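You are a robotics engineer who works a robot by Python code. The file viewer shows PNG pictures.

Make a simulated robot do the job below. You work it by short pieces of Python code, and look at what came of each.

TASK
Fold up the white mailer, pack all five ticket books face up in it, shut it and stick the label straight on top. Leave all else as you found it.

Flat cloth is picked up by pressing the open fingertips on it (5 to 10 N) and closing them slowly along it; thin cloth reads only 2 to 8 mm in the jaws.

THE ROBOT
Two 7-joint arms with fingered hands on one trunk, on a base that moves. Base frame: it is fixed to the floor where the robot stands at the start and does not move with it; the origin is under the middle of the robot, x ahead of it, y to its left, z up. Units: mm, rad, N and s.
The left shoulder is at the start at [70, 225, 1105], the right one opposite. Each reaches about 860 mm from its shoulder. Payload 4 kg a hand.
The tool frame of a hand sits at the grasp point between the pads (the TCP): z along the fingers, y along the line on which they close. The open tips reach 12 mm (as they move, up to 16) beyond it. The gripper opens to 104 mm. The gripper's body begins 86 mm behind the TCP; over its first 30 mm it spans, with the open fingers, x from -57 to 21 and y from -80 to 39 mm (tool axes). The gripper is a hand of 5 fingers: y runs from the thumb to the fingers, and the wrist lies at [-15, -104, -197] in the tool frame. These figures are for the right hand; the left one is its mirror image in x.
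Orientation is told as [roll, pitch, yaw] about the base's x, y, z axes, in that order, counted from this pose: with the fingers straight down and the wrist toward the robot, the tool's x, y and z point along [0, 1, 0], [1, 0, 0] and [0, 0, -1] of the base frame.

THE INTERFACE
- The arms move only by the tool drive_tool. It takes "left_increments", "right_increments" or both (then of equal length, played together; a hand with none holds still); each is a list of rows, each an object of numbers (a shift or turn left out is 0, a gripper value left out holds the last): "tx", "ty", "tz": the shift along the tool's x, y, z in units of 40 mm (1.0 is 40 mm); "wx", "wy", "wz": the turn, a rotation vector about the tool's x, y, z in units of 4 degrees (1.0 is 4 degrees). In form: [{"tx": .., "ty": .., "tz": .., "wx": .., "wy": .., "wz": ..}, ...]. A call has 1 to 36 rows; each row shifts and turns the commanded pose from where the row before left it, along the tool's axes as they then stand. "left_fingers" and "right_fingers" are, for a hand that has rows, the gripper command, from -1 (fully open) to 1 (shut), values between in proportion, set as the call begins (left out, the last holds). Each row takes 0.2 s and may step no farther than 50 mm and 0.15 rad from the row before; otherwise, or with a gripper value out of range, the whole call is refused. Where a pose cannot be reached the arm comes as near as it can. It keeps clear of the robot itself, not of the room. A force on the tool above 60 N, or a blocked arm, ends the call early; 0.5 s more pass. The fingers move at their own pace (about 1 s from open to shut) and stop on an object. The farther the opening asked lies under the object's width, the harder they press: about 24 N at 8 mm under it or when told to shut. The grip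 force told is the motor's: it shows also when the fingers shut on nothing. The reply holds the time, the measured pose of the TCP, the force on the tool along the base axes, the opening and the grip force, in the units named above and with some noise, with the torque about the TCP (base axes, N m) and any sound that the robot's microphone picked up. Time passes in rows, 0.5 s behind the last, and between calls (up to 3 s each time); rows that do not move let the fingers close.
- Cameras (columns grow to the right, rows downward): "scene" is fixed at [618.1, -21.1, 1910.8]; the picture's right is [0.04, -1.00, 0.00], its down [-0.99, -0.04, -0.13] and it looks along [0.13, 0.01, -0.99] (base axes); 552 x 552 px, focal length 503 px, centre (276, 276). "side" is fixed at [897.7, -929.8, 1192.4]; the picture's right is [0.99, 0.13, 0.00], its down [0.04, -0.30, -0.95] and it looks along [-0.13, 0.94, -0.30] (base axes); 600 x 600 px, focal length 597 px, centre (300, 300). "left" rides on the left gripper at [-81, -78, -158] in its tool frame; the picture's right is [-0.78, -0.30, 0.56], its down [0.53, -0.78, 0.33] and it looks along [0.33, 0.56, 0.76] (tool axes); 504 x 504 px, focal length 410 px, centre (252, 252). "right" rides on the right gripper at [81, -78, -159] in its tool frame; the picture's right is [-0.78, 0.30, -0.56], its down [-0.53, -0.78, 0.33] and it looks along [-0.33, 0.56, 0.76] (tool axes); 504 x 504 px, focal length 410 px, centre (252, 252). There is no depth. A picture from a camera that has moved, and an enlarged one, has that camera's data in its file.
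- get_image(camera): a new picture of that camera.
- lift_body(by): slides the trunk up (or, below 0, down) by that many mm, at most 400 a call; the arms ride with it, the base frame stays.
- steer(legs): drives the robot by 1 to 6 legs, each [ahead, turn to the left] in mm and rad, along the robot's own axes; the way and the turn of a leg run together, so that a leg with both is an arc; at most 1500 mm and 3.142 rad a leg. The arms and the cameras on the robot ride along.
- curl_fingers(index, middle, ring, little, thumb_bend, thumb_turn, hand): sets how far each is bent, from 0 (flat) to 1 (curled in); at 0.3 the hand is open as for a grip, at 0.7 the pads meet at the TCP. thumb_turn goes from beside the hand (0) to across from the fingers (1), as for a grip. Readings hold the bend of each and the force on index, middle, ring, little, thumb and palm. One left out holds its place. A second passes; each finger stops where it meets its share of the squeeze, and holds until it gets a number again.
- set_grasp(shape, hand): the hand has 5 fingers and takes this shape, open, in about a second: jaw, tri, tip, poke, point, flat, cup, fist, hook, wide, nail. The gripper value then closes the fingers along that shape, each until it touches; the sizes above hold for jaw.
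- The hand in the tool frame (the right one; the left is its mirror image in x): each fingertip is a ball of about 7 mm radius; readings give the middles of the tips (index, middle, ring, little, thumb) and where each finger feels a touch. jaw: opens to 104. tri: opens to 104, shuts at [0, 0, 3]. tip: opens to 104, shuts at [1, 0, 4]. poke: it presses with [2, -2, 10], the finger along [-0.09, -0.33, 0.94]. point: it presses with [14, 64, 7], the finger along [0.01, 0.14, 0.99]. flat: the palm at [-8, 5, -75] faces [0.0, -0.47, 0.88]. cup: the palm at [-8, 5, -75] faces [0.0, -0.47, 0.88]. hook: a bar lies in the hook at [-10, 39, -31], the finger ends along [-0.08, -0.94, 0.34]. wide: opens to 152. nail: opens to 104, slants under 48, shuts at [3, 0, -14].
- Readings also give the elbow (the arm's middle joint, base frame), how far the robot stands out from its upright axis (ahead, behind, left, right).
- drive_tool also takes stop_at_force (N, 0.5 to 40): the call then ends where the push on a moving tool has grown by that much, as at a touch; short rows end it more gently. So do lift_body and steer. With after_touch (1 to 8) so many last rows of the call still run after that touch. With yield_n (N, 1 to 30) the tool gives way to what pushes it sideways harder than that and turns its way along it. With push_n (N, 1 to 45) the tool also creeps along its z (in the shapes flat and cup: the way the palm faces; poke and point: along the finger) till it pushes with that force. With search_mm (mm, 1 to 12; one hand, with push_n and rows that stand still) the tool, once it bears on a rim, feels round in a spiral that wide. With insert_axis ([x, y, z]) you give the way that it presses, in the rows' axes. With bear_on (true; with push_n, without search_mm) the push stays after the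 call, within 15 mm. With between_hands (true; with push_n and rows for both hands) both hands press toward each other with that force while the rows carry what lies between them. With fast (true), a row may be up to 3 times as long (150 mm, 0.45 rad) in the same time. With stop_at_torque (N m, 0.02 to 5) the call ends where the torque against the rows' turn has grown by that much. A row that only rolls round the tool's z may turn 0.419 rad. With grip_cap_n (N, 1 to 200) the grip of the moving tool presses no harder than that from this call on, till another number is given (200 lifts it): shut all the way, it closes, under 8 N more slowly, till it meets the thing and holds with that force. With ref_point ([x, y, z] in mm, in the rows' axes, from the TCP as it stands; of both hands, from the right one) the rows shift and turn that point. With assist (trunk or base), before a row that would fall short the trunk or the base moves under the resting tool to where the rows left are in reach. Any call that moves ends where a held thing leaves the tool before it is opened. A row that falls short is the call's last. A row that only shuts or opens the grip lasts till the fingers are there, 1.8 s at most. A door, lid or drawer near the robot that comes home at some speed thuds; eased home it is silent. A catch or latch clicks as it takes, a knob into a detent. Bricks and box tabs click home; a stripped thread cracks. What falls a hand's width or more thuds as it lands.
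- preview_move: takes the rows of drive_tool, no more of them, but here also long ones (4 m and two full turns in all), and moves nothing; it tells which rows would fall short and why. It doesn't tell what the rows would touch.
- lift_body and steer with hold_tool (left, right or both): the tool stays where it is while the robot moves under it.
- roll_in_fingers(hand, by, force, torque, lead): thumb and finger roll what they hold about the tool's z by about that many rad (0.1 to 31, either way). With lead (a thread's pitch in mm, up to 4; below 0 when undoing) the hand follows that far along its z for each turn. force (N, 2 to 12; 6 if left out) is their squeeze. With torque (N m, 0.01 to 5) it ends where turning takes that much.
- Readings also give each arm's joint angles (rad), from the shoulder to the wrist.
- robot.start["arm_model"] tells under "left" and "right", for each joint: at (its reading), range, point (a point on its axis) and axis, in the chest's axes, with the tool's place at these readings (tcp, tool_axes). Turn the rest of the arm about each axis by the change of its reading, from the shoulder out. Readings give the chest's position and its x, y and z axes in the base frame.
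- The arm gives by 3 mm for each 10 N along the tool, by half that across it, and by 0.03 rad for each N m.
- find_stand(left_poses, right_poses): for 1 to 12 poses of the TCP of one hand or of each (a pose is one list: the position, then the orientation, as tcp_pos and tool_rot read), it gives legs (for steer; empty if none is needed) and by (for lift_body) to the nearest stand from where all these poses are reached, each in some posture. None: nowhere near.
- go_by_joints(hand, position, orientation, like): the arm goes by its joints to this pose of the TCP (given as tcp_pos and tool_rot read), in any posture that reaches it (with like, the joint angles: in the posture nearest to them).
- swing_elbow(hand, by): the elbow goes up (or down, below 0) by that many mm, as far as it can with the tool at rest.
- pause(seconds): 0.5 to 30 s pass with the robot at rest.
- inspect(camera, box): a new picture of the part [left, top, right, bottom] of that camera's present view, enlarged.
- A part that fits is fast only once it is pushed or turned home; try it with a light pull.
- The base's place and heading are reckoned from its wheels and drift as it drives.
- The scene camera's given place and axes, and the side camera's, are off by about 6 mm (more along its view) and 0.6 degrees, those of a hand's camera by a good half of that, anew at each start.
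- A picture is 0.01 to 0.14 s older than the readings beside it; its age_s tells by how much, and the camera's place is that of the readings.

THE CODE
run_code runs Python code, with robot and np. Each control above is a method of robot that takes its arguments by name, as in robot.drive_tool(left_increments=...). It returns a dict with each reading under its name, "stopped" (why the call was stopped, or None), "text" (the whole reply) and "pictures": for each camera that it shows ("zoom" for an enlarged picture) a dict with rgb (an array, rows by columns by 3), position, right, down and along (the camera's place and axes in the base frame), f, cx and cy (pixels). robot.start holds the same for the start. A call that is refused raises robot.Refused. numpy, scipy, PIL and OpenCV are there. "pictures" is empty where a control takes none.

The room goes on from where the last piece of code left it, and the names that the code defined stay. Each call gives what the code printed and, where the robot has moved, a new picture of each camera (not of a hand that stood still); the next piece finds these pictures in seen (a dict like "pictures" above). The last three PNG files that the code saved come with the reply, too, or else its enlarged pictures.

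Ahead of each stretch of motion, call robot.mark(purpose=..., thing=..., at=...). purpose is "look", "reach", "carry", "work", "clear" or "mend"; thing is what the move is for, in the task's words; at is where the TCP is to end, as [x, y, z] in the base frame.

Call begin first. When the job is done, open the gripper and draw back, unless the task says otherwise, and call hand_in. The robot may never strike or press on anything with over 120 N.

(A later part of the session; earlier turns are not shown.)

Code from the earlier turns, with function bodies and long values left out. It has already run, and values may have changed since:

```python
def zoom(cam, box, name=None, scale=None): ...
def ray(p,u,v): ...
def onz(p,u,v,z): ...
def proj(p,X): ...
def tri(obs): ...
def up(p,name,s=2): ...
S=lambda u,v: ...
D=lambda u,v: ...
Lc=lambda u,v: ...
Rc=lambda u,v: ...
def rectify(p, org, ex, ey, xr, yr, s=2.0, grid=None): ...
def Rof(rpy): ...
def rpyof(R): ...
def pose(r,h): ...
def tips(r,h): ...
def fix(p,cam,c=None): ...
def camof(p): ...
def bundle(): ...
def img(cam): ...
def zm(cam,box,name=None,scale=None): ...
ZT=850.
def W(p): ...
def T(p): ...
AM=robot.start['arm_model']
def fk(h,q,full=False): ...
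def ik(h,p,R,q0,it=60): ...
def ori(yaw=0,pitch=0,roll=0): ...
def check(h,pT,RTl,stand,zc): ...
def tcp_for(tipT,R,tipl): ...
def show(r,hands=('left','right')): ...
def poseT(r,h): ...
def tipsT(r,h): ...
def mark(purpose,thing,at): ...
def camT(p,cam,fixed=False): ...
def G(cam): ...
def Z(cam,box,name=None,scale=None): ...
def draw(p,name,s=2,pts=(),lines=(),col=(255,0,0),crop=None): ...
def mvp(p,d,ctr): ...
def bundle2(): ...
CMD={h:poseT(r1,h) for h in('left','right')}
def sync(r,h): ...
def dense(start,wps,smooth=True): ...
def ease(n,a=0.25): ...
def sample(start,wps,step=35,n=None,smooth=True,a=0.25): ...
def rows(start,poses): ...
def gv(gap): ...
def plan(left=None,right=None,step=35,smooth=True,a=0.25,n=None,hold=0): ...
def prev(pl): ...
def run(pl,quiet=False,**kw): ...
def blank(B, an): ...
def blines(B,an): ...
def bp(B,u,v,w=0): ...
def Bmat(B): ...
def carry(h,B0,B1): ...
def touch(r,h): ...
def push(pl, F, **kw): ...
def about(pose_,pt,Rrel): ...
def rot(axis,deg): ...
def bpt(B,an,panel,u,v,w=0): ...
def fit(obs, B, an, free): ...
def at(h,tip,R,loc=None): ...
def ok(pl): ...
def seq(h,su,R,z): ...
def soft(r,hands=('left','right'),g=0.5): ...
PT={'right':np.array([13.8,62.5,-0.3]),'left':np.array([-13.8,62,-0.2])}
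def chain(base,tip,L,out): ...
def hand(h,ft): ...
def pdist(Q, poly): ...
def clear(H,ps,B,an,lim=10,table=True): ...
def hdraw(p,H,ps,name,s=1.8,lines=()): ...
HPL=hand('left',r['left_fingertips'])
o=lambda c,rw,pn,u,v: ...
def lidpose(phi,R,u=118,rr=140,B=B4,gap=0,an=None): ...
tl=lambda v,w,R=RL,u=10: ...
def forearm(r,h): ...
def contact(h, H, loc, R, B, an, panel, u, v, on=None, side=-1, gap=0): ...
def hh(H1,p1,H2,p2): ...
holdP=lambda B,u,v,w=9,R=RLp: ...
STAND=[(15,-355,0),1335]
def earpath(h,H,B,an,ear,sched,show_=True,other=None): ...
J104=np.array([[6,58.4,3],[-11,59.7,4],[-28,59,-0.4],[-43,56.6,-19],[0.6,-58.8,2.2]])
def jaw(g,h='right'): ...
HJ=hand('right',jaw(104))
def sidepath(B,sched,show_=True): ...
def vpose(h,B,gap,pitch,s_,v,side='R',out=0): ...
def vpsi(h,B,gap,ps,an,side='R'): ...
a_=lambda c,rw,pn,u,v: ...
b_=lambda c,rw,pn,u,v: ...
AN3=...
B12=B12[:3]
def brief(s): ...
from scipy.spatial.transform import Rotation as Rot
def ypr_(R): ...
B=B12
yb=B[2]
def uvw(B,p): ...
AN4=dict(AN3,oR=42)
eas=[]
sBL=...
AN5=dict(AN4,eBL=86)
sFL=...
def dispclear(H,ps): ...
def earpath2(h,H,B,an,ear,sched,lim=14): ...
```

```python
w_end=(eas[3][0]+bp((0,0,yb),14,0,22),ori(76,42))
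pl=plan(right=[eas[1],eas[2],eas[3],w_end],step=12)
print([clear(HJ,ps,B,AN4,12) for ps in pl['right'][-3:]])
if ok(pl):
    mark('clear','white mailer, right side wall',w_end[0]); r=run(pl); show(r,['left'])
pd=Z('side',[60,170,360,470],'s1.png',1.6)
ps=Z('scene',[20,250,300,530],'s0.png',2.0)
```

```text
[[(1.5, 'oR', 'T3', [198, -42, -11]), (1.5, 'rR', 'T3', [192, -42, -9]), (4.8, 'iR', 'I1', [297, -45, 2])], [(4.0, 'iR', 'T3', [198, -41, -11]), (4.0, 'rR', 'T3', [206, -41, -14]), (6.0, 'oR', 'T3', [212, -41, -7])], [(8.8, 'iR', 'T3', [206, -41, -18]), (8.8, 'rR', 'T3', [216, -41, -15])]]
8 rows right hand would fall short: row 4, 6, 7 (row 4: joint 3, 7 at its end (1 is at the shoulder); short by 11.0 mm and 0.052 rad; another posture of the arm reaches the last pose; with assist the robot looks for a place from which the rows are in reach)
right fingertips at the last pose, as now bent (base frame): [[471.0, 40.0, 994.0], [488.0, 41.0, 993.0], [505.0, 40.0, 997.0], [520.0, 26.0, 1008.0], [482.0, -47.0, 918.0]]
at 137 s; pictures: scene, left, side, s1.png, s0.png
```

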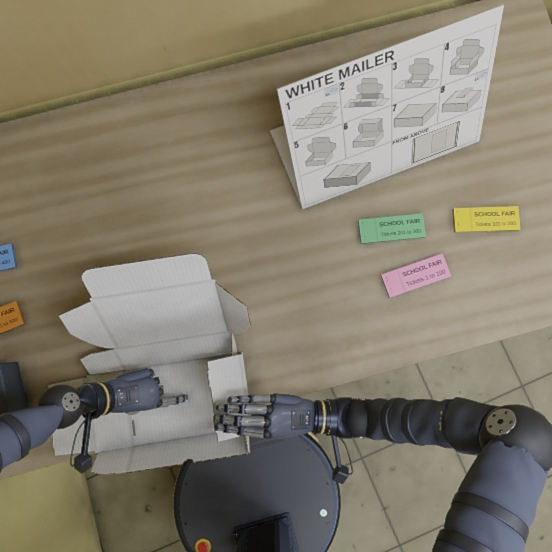

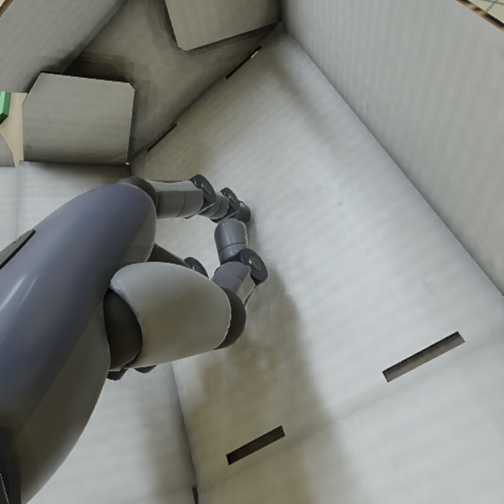

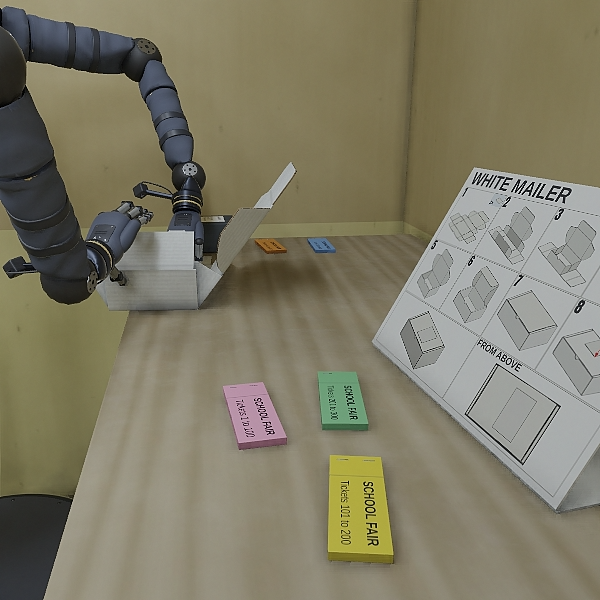

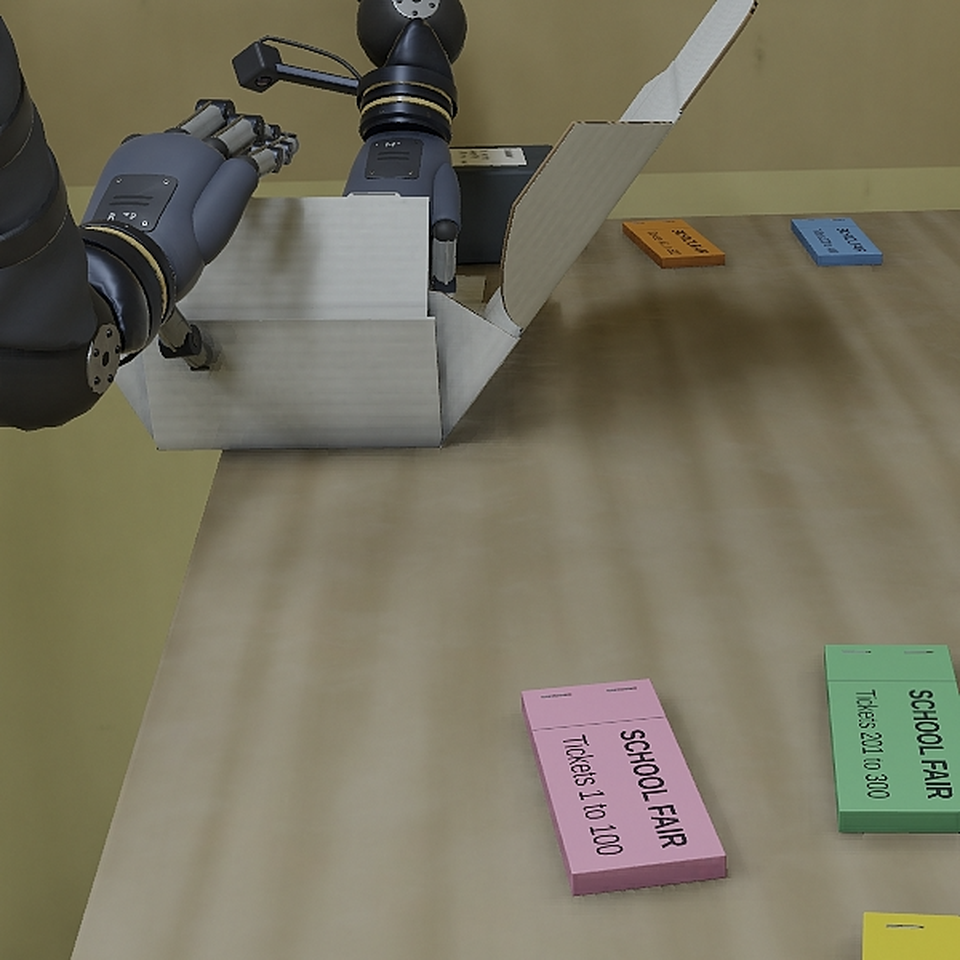

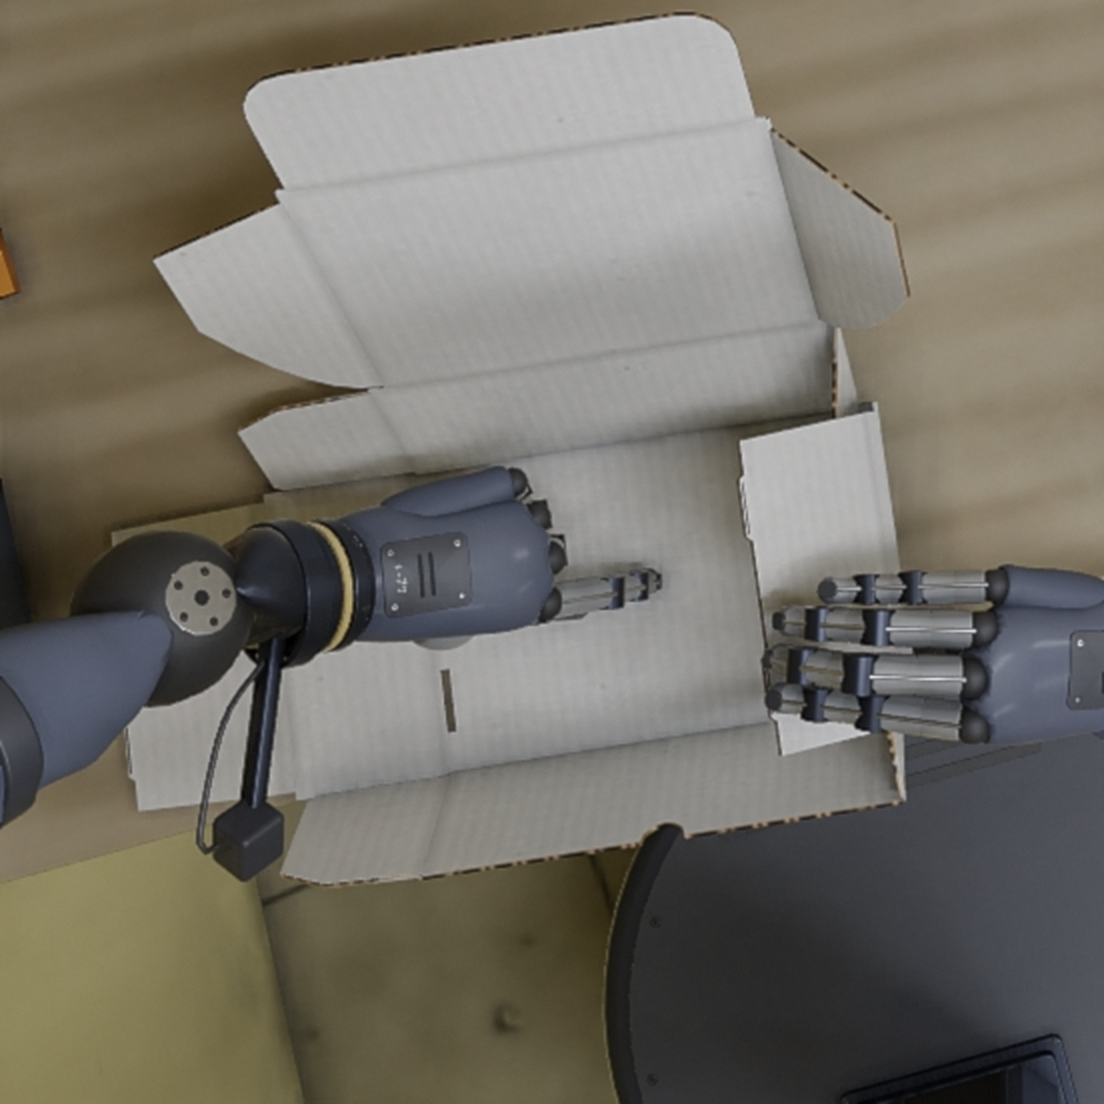

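```python
print(np.round(AM['right']['range'],2).tolist(), np.round(AM['right']['at'],2))
def ikT(h,ps,q0,stand=None):
    (X,Y,hd),zc=stand or STAND; Rc_=Rot.from_euler('z',90+hd,degrees=True).as_matrix(); o=np.array([X,Y,zc-ZT])
    q,ep,er,mg,P=ik(h,Rc_.T@(np.array(ps[0])-o),Rc_.T@ps[1],q0); return q,ep,er,mg,Rc_@P[3]+o
q=np.array(r['right_joint angles'])
for nm,q0 in (('now',q),('flip',np.r_[q[:4],q[4]+np.pi,-q[5],q[6]-np.pi])):
    print(nm)
    for ps in [CMD['right'],eas[3],vpose('right',B,104,54,54,-42),vpose('right',B,56,42,54,-42),vpose('right',B,56,20,50,-42),vpose('right',B,56,-5,48,-42),(bp(B,20,0,14),ori(83,0))]:
        q1,ep,er,mg,el=ikT('right',ps,q0);q0=q1;print(np.round(q1,2).tolist(),round(ep),round(mg,2),el)
for yw,pit,rl in[(72,60,0),(66,60,0),(60,56,0),(66,52,0),(72,56,-8),(72,56,8)]:
    e2=[]
    for g,s_,iR,f in[(70,60,62,0.33),(55,64,67,0.66),(42,68,67,1)]:
        a2=dict(AN3,oR=g,iR=iR); R=ori(72+(yw-72)*f,60+(pit-60)*f,rl*f); e2.append(contact('right',HJ,J104[4],R,B,a2,'oR',121.7+s_,-42,on=['oR','rR']))
    e2.append((e2[-1][0]+bp((0,0,yb),14,0,22),e2[-1][1]))
    print(yw,pit,rl,clear(HJ,e2[2],B,a2,8)); ok(plan(right=e2,step=12))
```

```text
[[-1.15, 2.97], [-0.4, 2.57], [-2.57, 2.57], [0.03, 2.51], [-2.86, 2.86], [-2.01, 2.01], [-3.0, 3.0]] [ 1.3  0.6 -1.   2.4  1.  -2.   1.4]
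now
[1.14, 0.87, -2.38, 1.75, -2.17, -1.09, 3.0] 1 0.0 [483.6 -88.2 379.5]
[1.33, 0.87, -2.57, 1.77, -2.13, -0.97, 3.0] 7 0.0 [484.5 -73.7 415.8]
[1.37, 0.7, -2.57, 1.71, -2.16, -1.1, 3.0] 27 0.0 [444.6 -34.7 416.6]
[1.43, 0.73, -2.57, 1.79, -2.14, -0.85, 3.0] 32 0.0 [452.  -36.7 434. ]
[1.55, 0.7, -2.56, 1.96, -1.89, -0.32, 2.96] 0 0.0 [443.2 -25.3 463.5]
[0.19, 0.5, -0.67, 2.01, -2.28, 1.36, 2.49] 0 0.51 [ 386.2 -213.2  197.5]
[0.34, 0.35, -0.8, 1.7, -2.25, 1.18, 2.43] 0 0.57 [ 339.3 -166.5  193. ]
flip
[0.32, 1.0, -1.24, 1.75, 0.21, 0.78, 0.43] 0 0.77 [ 506.8 -218.   301.8]
[0.27, 1.06, -1.13, 1.77, -0.07, 0.66, 0.71] 0 0.74 [ 519.  -228.8  316.8]
[0.31, 0.93, -1.08, 1.71, -0.26, 0.8, 0.88] 0 0.81 [ 493.2 -211.1  285.8]
[0.35, 0.97, -1.11, 1.78, -0.51, 0.64, 1.11] 0 0.73 [ 501.7 -207.1  298.7]
[0.78, 0.98, -1.53, 1.96, -1.31, 0.36, 2.05] 0 0.56 [ 502.7 -143.3  343.1]
[0.19, 0.5, -0.66, 2.01, -2.28, 1.36, 2.49] 0 0.51 [ 386.  -213.3  197.4]
[0.34, 0.35, -0.8, 1.7, -2.25, 1.18, 2.43] 0 0.57 [ 339.3 -166.5  193. ]
72 60 0 [(-0.0, 'oR', 'T3', [190, -42, -10]), (3.1, 'rR', 'T3', [186, -42, -3]), (3.7, 'iR', 'I2', [296, -44, -1])]
8 rows right hand would fall short: row 5, 7 (row 5: joint 3, 7 at its end (1 is at the shoulder); short by 9.0 mm and 0.0 rad; another posture of the arm reaches the last pose; with assist the robot looks for a place from which the rows are in reach)
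right fingertips at the last pose, as now bent (base frame): [[475.0, 16.0, 1013.0], [492.0, 17.0, 1013.0], [509.0, 14.0, 1016.0], [523.0, -4.0, 1021.0], [480.0, -44.0, 914.0]]
66 60 0 [(0.0, 'oR', 'T3', [190, -42, -10]), (3.1, 'rR', 'T3', [186, -42, -3]), (3.8, 'iR', 'I2', [296, -42, -1])]
8 rows ok
60 56 0 [(-0.0, 'oR', 'T3', [190, -42, -10]), (2.8, 'iR', 'I1', [295, -40, -1]), (3.1, 'rR', 'T3', [189, -45, -9])]
8 rows ok
66 52 0 [(0.0, 'oR', 'T3', [190, -42, -10]), (2.7, 'iR', 'I1', [295, -43, -1]), (2.7, 'rR', 'T3', [190, -45, -9])]
8 rows ok
72 56 -8 [(-0.0, 'oR', 'T3', [190, -42, -10]), (2.7, 'iR', 'I1', [295, -50, 1]), (3.1, 'rR', 'T3', [186, -42, -3])]
7 rows ok
72 56 8 [(0.0, 'oR', 'T3', [190, -42, -10]), (3.0, 'iR', 'I1', [295, -40, -3]), (3.1, 'rR', 'T3', [186, -42, -3])]
7 rows right hand would fall short: row 2, 3, 4, 5 (row 2: joint 3, 7 at its end (1 is at the shoulder); short by 9.0 mm and 0.035 rad; another posture of the arm reaches the last pose; with assist the robot looks for a place from which the rows are in reach)
right fingertips at the last pose, as now bent (base frame): [[475.0, 23.0, 1009.0], [492.0, 25.0, 1007.0], [509.0, 24.0, 1009.0], [526.0, 9.0, 1015.0], [481.0, -43.0, 914.0]]
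at 141 s; pictures: scene, left, side
```

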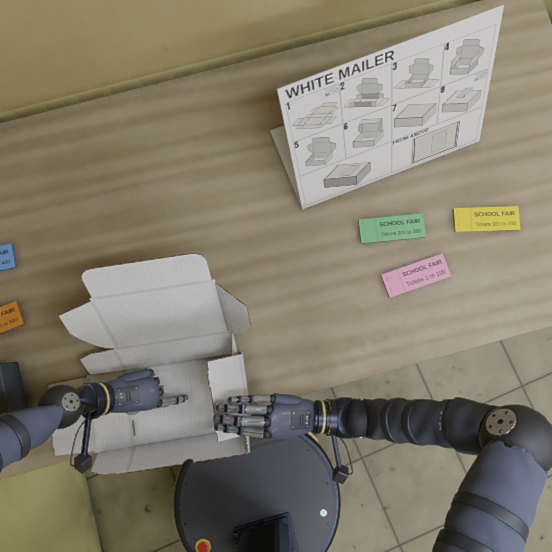

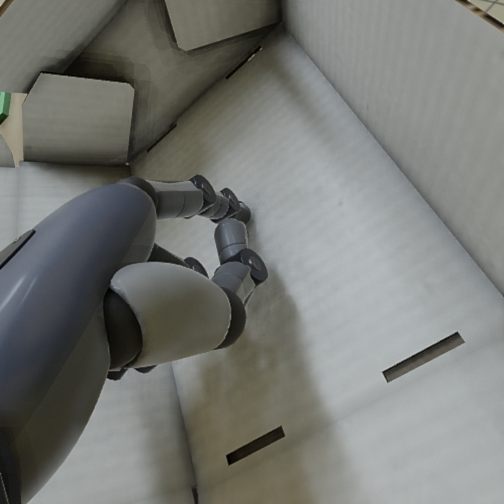

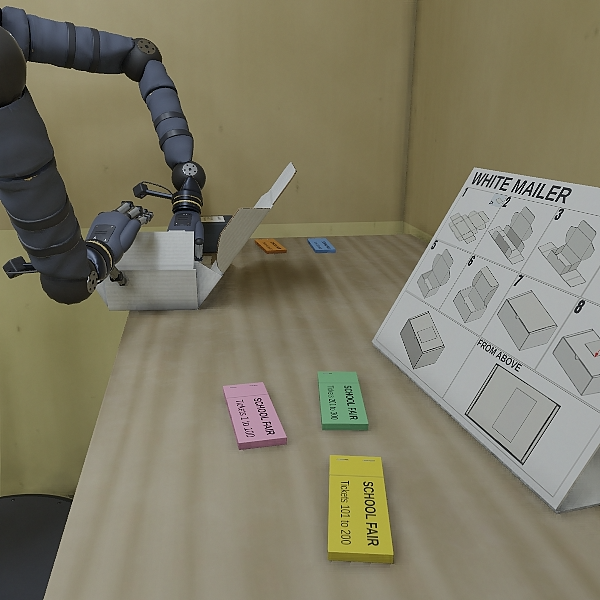

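```python
e2=[]
for g,s_,iR,f in[(70,60,62,0.33),(55,64,67,0.66),(42,68,67,1)]:
    a2=dict(AN3,oR=g,iR=iR); R=ori(72-7*f,60-8*f); e2.append(contact('right',HJ,J104[4],R,B,a2,'oR',121.7+s_,-42,on=['oR','rR']))
e2.append(at('right',bp(B,206,-42,56),ori(64,44),J104[4]))
e2.append(at('right',bp(B,200,-38,105),ori(66,30),J104[4]))
e2.append(at('right',bp(B,178,-28,158),ori(70,14),J104[4]))
pl=plan(right=e2,step=20)
for ps in pl['right'][3:]: print(clear(HJ,ps,B,AN4,14))
if ok(pl):
    mark('clear','white mailer, right side wall',e2[-1][0]); r=run(pl); show(r,['left'])
```

```text
[(3.8, 'iR', 'I2', [296, -33, 2]), (9.9, 'oR', 'T3', [208, -42, -16]), (9.9, 'rR', 'T3', [197, -42, -19])]
[(10.1, 'iR', 'I2', [301, -28, 5])]
[]
[]
[]
[]
[]
[]
[]
12 rows ok
R t=145.9 p[119.4  25.5 174.3] ypr[70.2 14.2 -0.2] F[-0.1 -0.1 -0.5] gap 103.6 ff[0.0, 0.0, 0.0, 0.0, 0.1, 0.1] q[1.08, 1.14, -1.57, 2.26, -1.92, 0.47, 3.01] elb[ 534.5 -152.2  414.8]
  > right joints allow a turn about the tool's z of: [0.0, 0.0]
   off [ 1.  -1.4 -0.1] [0.2 0.1 0.1]
L t=145.9 p[-66.3  83.3   7.3] ypr[-97.9   1.   -0.3] F[-0.1  1.2  6.6] gap 96.0 ff[7.2, 0.1, 0.0, 0.0, 0.0, 0.2] q[1.49, 0.43, -2.44, 1.52, -0.28, 0.34, 1.36] elb[-330.3   22.8  447.5]
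  > right joints allow a turn about the tool's z of: [0.0, 0.0]
at 146 s; pictures: scene, right, left, side
```

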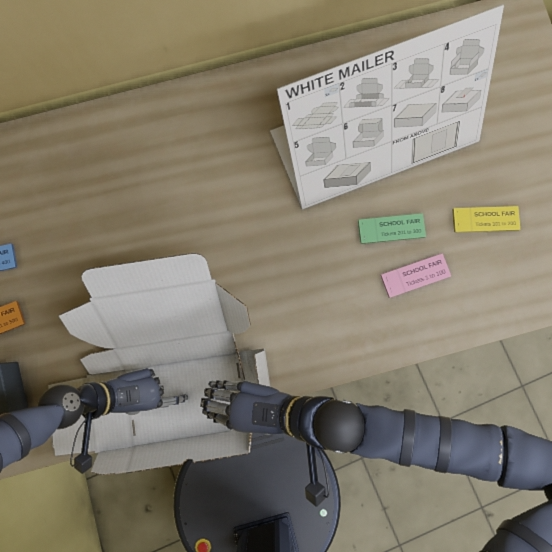

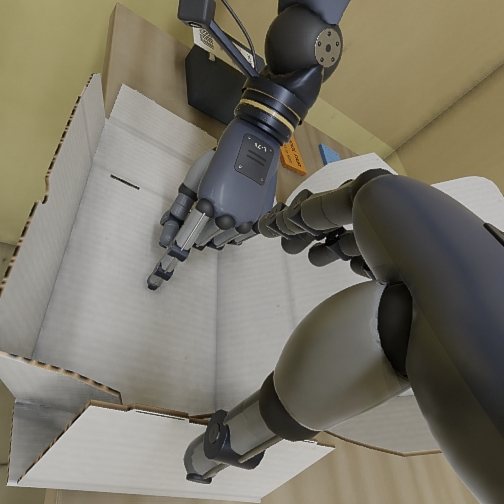

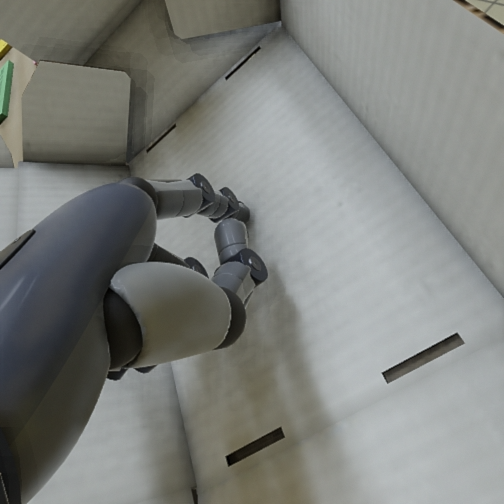

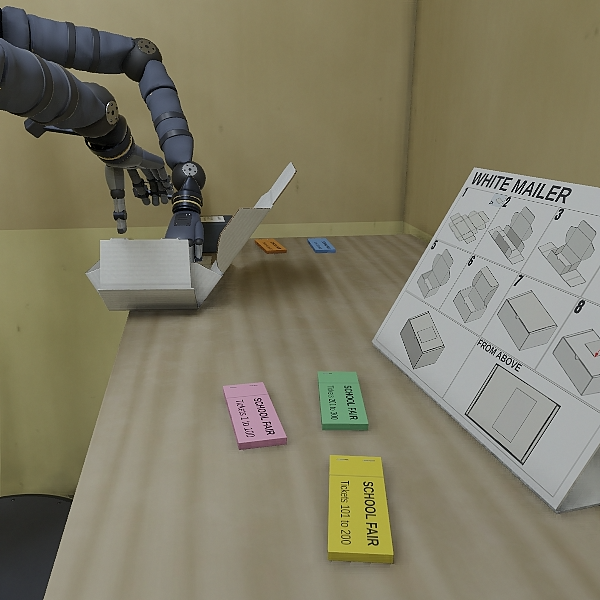

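```python
soft(r,['right'])
pr=G('right'); ps=Z('scene',[0,240,290,530]); pd=Z('side',[60,140,320,400])
an=dict(AN4,oR=38)
draw(ps,'s0.png',2.0,lines=blines(B,an)); draw(pd,'s1.png',1.6,lines=blines(B,an))
db=[np.array([[-335,105,0],[-335,220,0],[-335,220,90],[-335,105,90],[-335,105,0]],float)]
draw(pr,'s2.png',2,lines=blines(B,an)+db)
```

```text
at 146 s; pictures: s0.png, s1.png, s2.png
```

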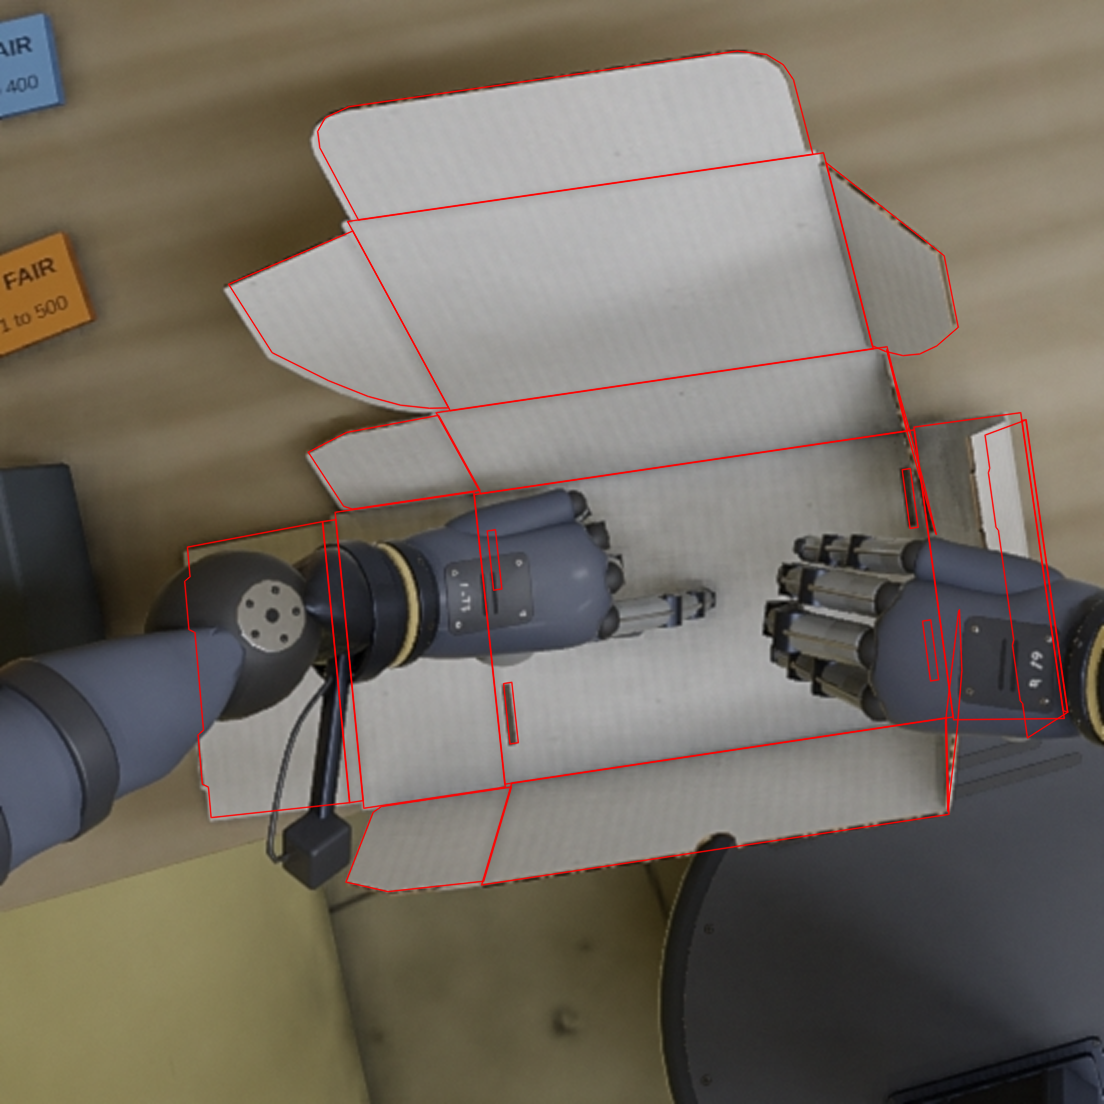

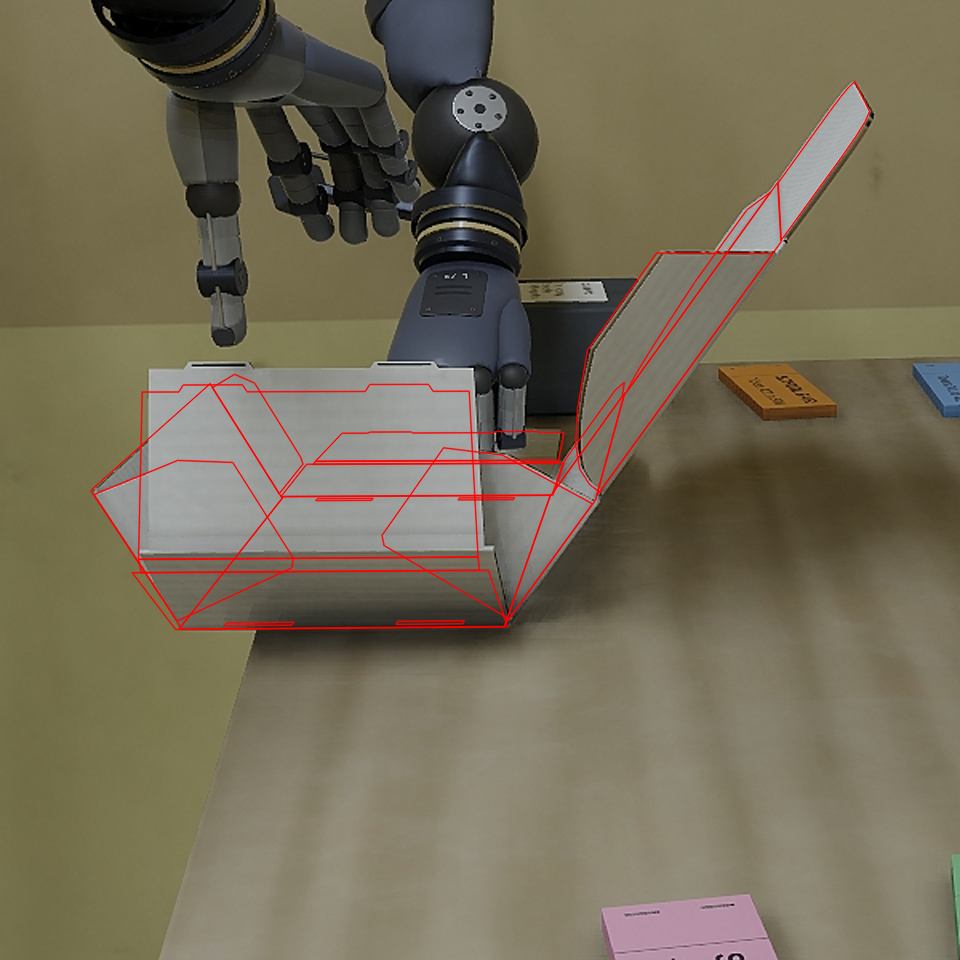

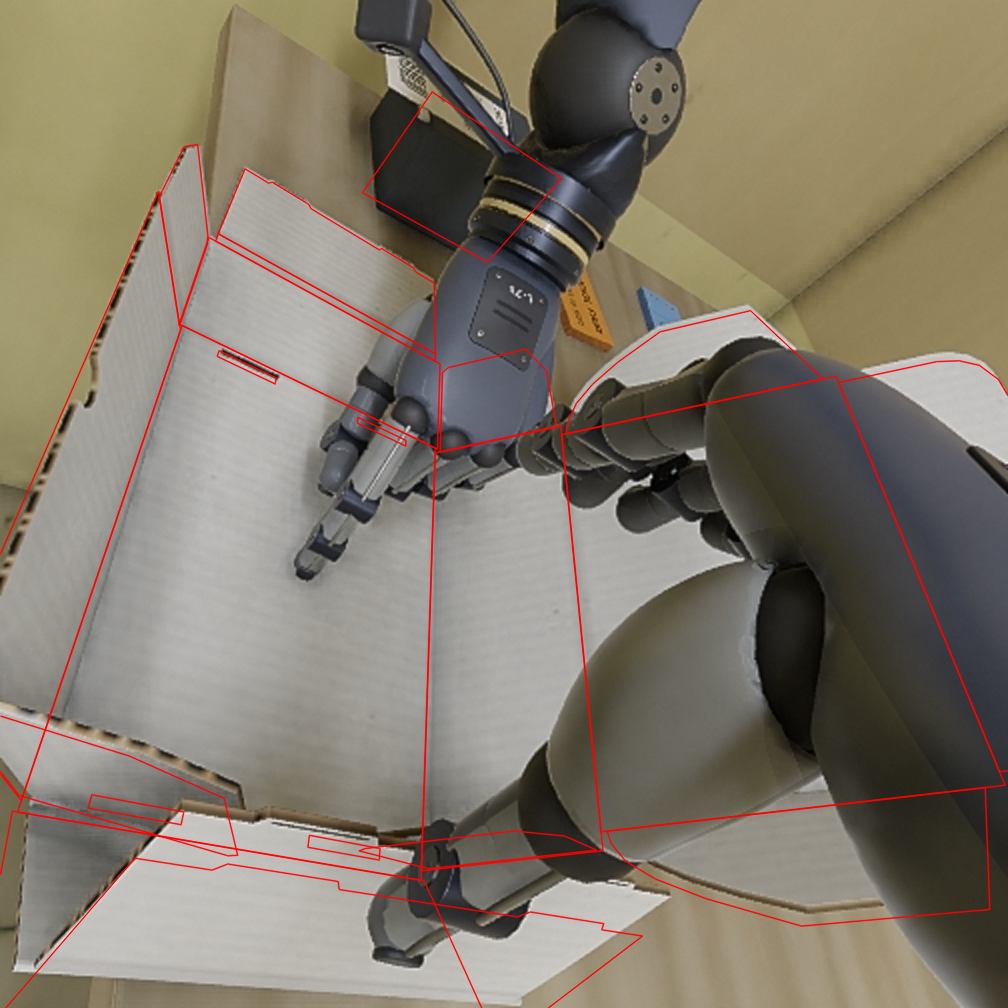

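```python
AN4=dict(AN3,oR=45,iR=64)
H45=hand('right',jaw(45))
Rh=ori(68,0); zc=[c for c in clear(H45,(bp(B,18,2,30),Rh),B,AN4,99,False) if c[1]=='bot'][0][0]
hold_c=30-zc; print('contact TCP height',hold_c)
wr=[(bp(B,70,-5,165),ori(69,6)),(bp(B,26,0,105),Rh),(bp(B,18,2,45),Rh),(bp(B,18,2,hold_c-5),Rh)]
Rl=ori(-95,7,-4)
wl=[at('left',bp(B,-22,8,45),ori(-98,1)),at('left',bp(B,-120,45,92),ori(-97,3)),at('left',bp(B,-203,105,96),ori(-95,5,-3)),at('left',bp(B,-204,134,62),Rl),at('left',bp(B,-194,134,36),Rl)]
pl=plan(left=wl,right=wr,step=30)
for a_l,a_r in zip(pl['left'],pl['right']):
    print(np.round(uvw(B,a_l[0]+a_l[1]@PT['left'])),clear(HPL,a_l,B,AN4,16),dispclear(HPL,a_l),'|',clear(H45,a_r,B,AN4,16),hh(HPL,a_l,H45,a_r))
good=ok(pl)
```

```text
contact TCP height 14.0
[-9.  4. 15.] [(4.2, 'bot', 'I3', [-8, 3, 12]), (7.2, 'table', 'I3')] (148, 'wrist') | [] (139, 'M0', 'M2')
[-15.   6.  32.] [] (152, 'wrist') | [] (123, 'M0', 'M2')
[-26.   9.  49.] [] (153, 'wrist') | [] (109, 'M0', 'M2')
[-44.  15.  64.] [] (149, 'wrist') | [] (106, 'I1', 'M2')
[-68.  23.  77.] [] (140, 'wrist') | [] (105, 'I1', 'M2')
[-93.  33.  87.] [] (131, 'wrist') | [] (107, 'I2', 'M2')
[-117.   44.   92.] [] (119, 'T1') | [] (112, 'I3', 'M2')
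[-141.   56.   93.] [] (99, 'T1') | [] (123, 'I3', 'M2')
[-168.   71.   94.] [] (78, 'T1') | [] (143, 'I3', 'M1')
[-191.   87.   95.] [] (62, 'T1') | [] (163, 'I3', 'M1')
[-203.  104.   96.] [] (55, 'T1') | [] (177, 'I3', 'M1')
[-205.  124.   83.] [] (45, 'T1') | [] (186, 'I3', 'R1')
[-204.  134.   61.] [] (31, 'T1') | [(13.2, 'bot', 'T3', [48, -6, 23])] (190, 'I3', 'R1')
[-199.  134.   46.] [(14.4, 'eBL', 'I3', [-198, 145, -20])] (29, 'T1') | [(1.8, 'bot', 'T3', [48, -6, 11]), (4.8, 'table', 'T3')] (185, 'I3', 'R1')
[-194.  134.   36.] [(14.8, 'eBL', 'I3', [-197, 143, -21])] (30, 'T1') | [(-5.0, 'bot', 'T3', [48, -6, 4]), (-2.0, 'table', 'T3')] (181, 'I3', 'R1')
15 rows ok
at 146 s; pictures: scene, side
```

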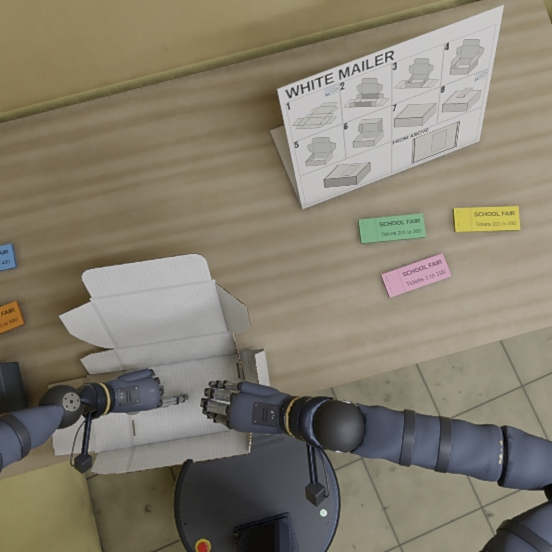

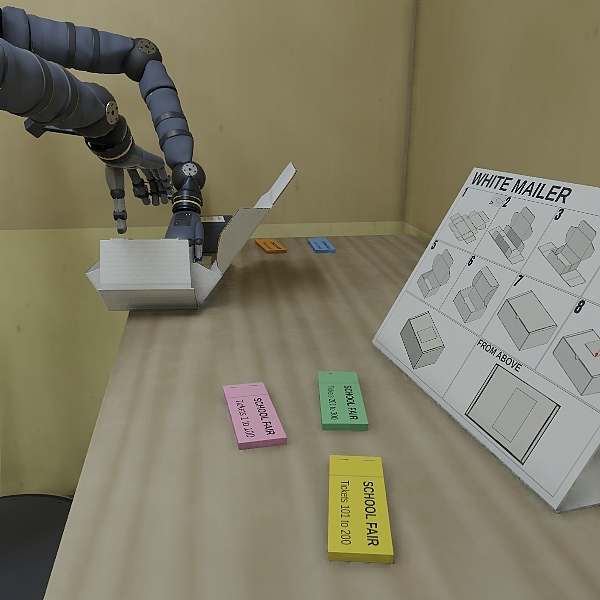

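```python
pl=plan(left=wl,right=wr,step=27,a=0.33)
mark('reach','white mailer, floor and back-left ear',wl[-1][0])
r=run(pl,right_fingers=gv(45)); touch(r,'right')
ps=Z('scene',[0,240,290,530]); draw(ps,'s0.png',1.7,lines=blines(B,AN4))
```

```text
L t=150.1 p[-237.6  230.7   27.2] ypr[-95.1   7.2  -4.1] F[-0.2 -0.2  0. ] gap 96.0 ff[0.0, 0.1, 0.0, 0.1, 0.0, 0.0] q[1.15, 0.34, -2.0, 0.21, -0.35, 1.43, 1.09] elb[-298.1    4.3  349.1]
R t=150.1 p[13.1 57.3 15.1] ypr[68.1  0.3 -0.1] F[ 0.3 -0.7 12.2] gap 45.7 ff[4.7, 0.2, 0.1, 0.0, 7.4, 0.0] q[0.29, 0.36, -0.82, 1.77, -2.45, 1.09, 2.75] elb[ 345.2 -183.6  189.2]
  > left joints allow a turn about the tool's z of: [0.0, -1.222]
  > right joints allow a turn about the tool's z of: [0.349, -5.411]
   off [ 0.9 -0.9 -0.1] [-0.1 -0.2 -0.1]
   off [-3.   1.3  6.1] [0.2 0.2 0.1]
  touch [[5.3, 1.2, 8.6], [4.4, -1.6, 8.3], None, None, [3.3, -3.9, 8.4]] tips [[5.4, 28.5, 3.9], [-10.7, 29.7, 3.5], [-28.1, 29.7, 0.0], [-41.3, 33.5, -11.6], [0.6, -29.9, 2.5]]
at 150 s; pictures: scene, right, left, side, s0.png
```

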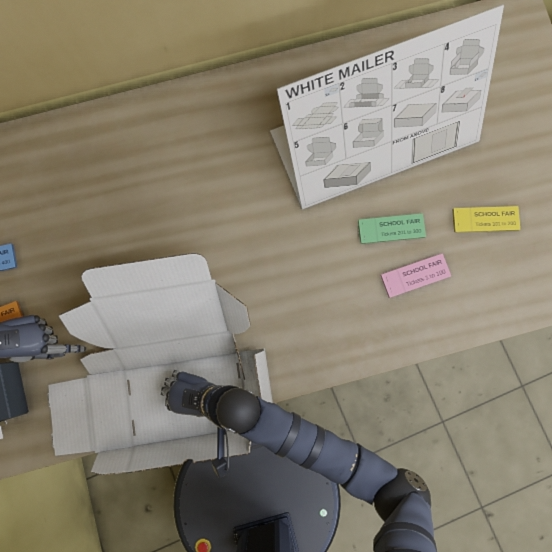

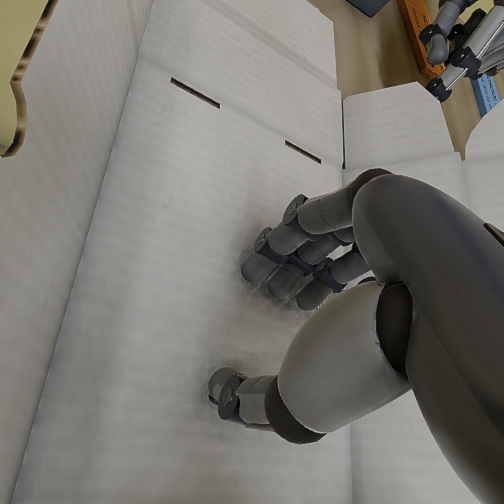

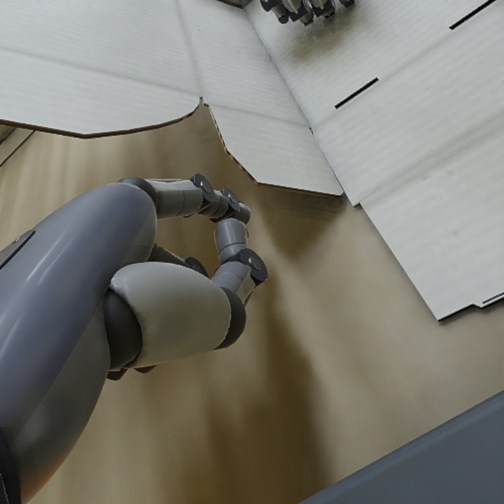

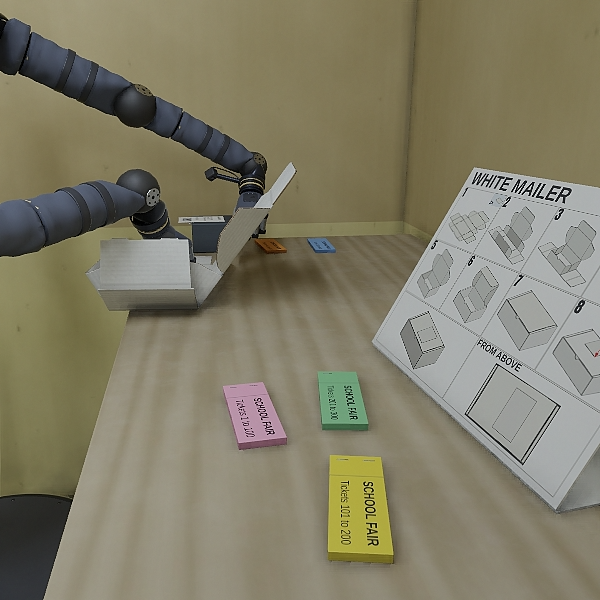

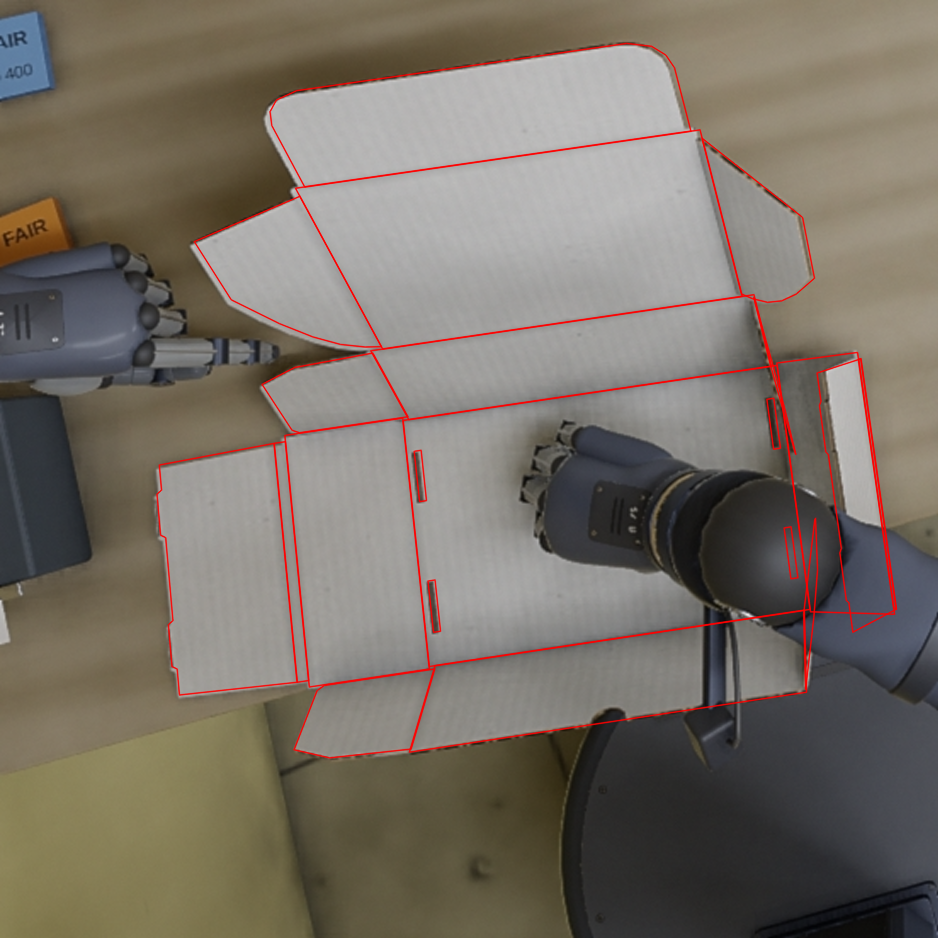

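```python
sBL=[(0,0,ori(-95,7,-4),60,50),(12,12,ori(-94,7,-4),60,46),(35,14,ori(-92,7,-3),58,42),(62,8,ori(-88,6,-1),57,38),(90,2,ori(-83,5),57,36),(120,-4,ori(-76,2),57,35),(150,-10,ori(-68,0),57,34),(174,-14,ori(-62,0),57,34)]
pB=earpath2('left',HPL,B,AN4,'eBL',sBL)
hr=poseT(r,'right'); print([hh(HPL,p_,H45,hr)[0] for p_ in pB])
pl=plan(left=pB,step=13)
if ok(pl):
    mark('work','white mailer, back-left ear',pB[-1][0]); r=run(pl); touch(r,'left'); show(r,['right'])
    pr=G('right'); draw(pr,'s2.png',1.8,lines=blines(B,dict(AN4,eBL=174,B=AN4['B']-14)))
    pd=Z('side',[60,140,360,400]); draw(pd,'s1.png',1.5,lines=blines(B,dict(AN4,eBL=174,B=AN4['B']-14)))
```

```text
0 0 tip [-177.5  121.5   31.2] [(-0.0, 'eBL', 'I2', [-189, 145, -7])] (32, 'palm') err 0 0.00 margin 0.53
12 12 tip [-178.9   96.4   43.4] [(-0.0, 'eBL', 'I2', [-190, 142, -8])] (38, 'palm') err 0 0.00 margin 0.58
35 14 tip [-170.2   69.4   50.2] [(0.0, 'eBL', 'I2', [-184, 131, -9])] (46, 'palm') err 0 0.00 margin 0.66
62 8 tip [-152.    54.7   56.8] [(0.0, 'eBL', 'I3', [-174, 114, -8])] (63, 'palm') err 0 0.00 margin 0.77
90 2 tip [-126.3   50.6   63.3] [(0.0, 'eBL', 'I3', [-175, 112, -8])] (82, 'wrist') err 0 0.00 margin 0.88
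120 -4 tip [-96.6  59.   62.9] [(-0.0, 'eBL', 'I3', [-175, 111, -8])] (109, 'wrist') err 0 0.00 margin 0.86
150 -10 tip [-72.5  77.   51.1] [(0.0, 'eBL', 'I3', [-175, 110, -8])] (127, 'wrist') err 0 0.00 margin 0.83
174 -14 tip [-61.7  94.3  34.4] [(-0.0, 'eBL', 'I3', [-175, 110, -8]), (6.0, 'B', 'I3', [-61, 110, 14])] (128, 'wrist') err 0 0.00 margin 0.87
[159, 148, 130, 109, 84, 59, 44, 49]
22 rows ok
L t=155.0 p[-112.8  141.5   35.1] ypr[-62.2   0.3   0.1] F[-0.3 -0.3  1.7] gap 96.0 ff[1.6, 0.0, 0.1, 0.0, 0.0, 0.1] q[1.6, 0.55, -2.51, 1.64, -0.42, -0.02, 1.96] elb[-365.8    7.4  478.4]
  > left joints allow a turn about the tool's z of: [5.411, -2.967]
   off [0.4 1.2 0.9] [ 0.3 -0.3 -0.2]
  touch [[4.8, 7.2, 5.6], None, None, None, None] tips [[-14.0, 61.7, -0.7], [10.4, -7.9, -57.8], [24.9, -10.1, -62.7], [37.0, -10.1, -66.5], [-17.8, 30.7, -26.6]]
R t=155.0 p[13.  57.6 15.3] ypr[67.9  0.1 -0.2] F[ 0.3 -0.2 11.8] gap 44.5 ff[3.3, 0.0, 0.0, 0.0, 8.3, 0.0] q[0.29, 0.35, -0.82, 1.76, -2.46, 1.09, 2.75] elb[ 343.4 -184.   192. ]
  > left joints allow a turn about the tool's z of: [5.411, -2.967]
at 155 s; pictures: scene, left, side, s2.png, s1.png
```

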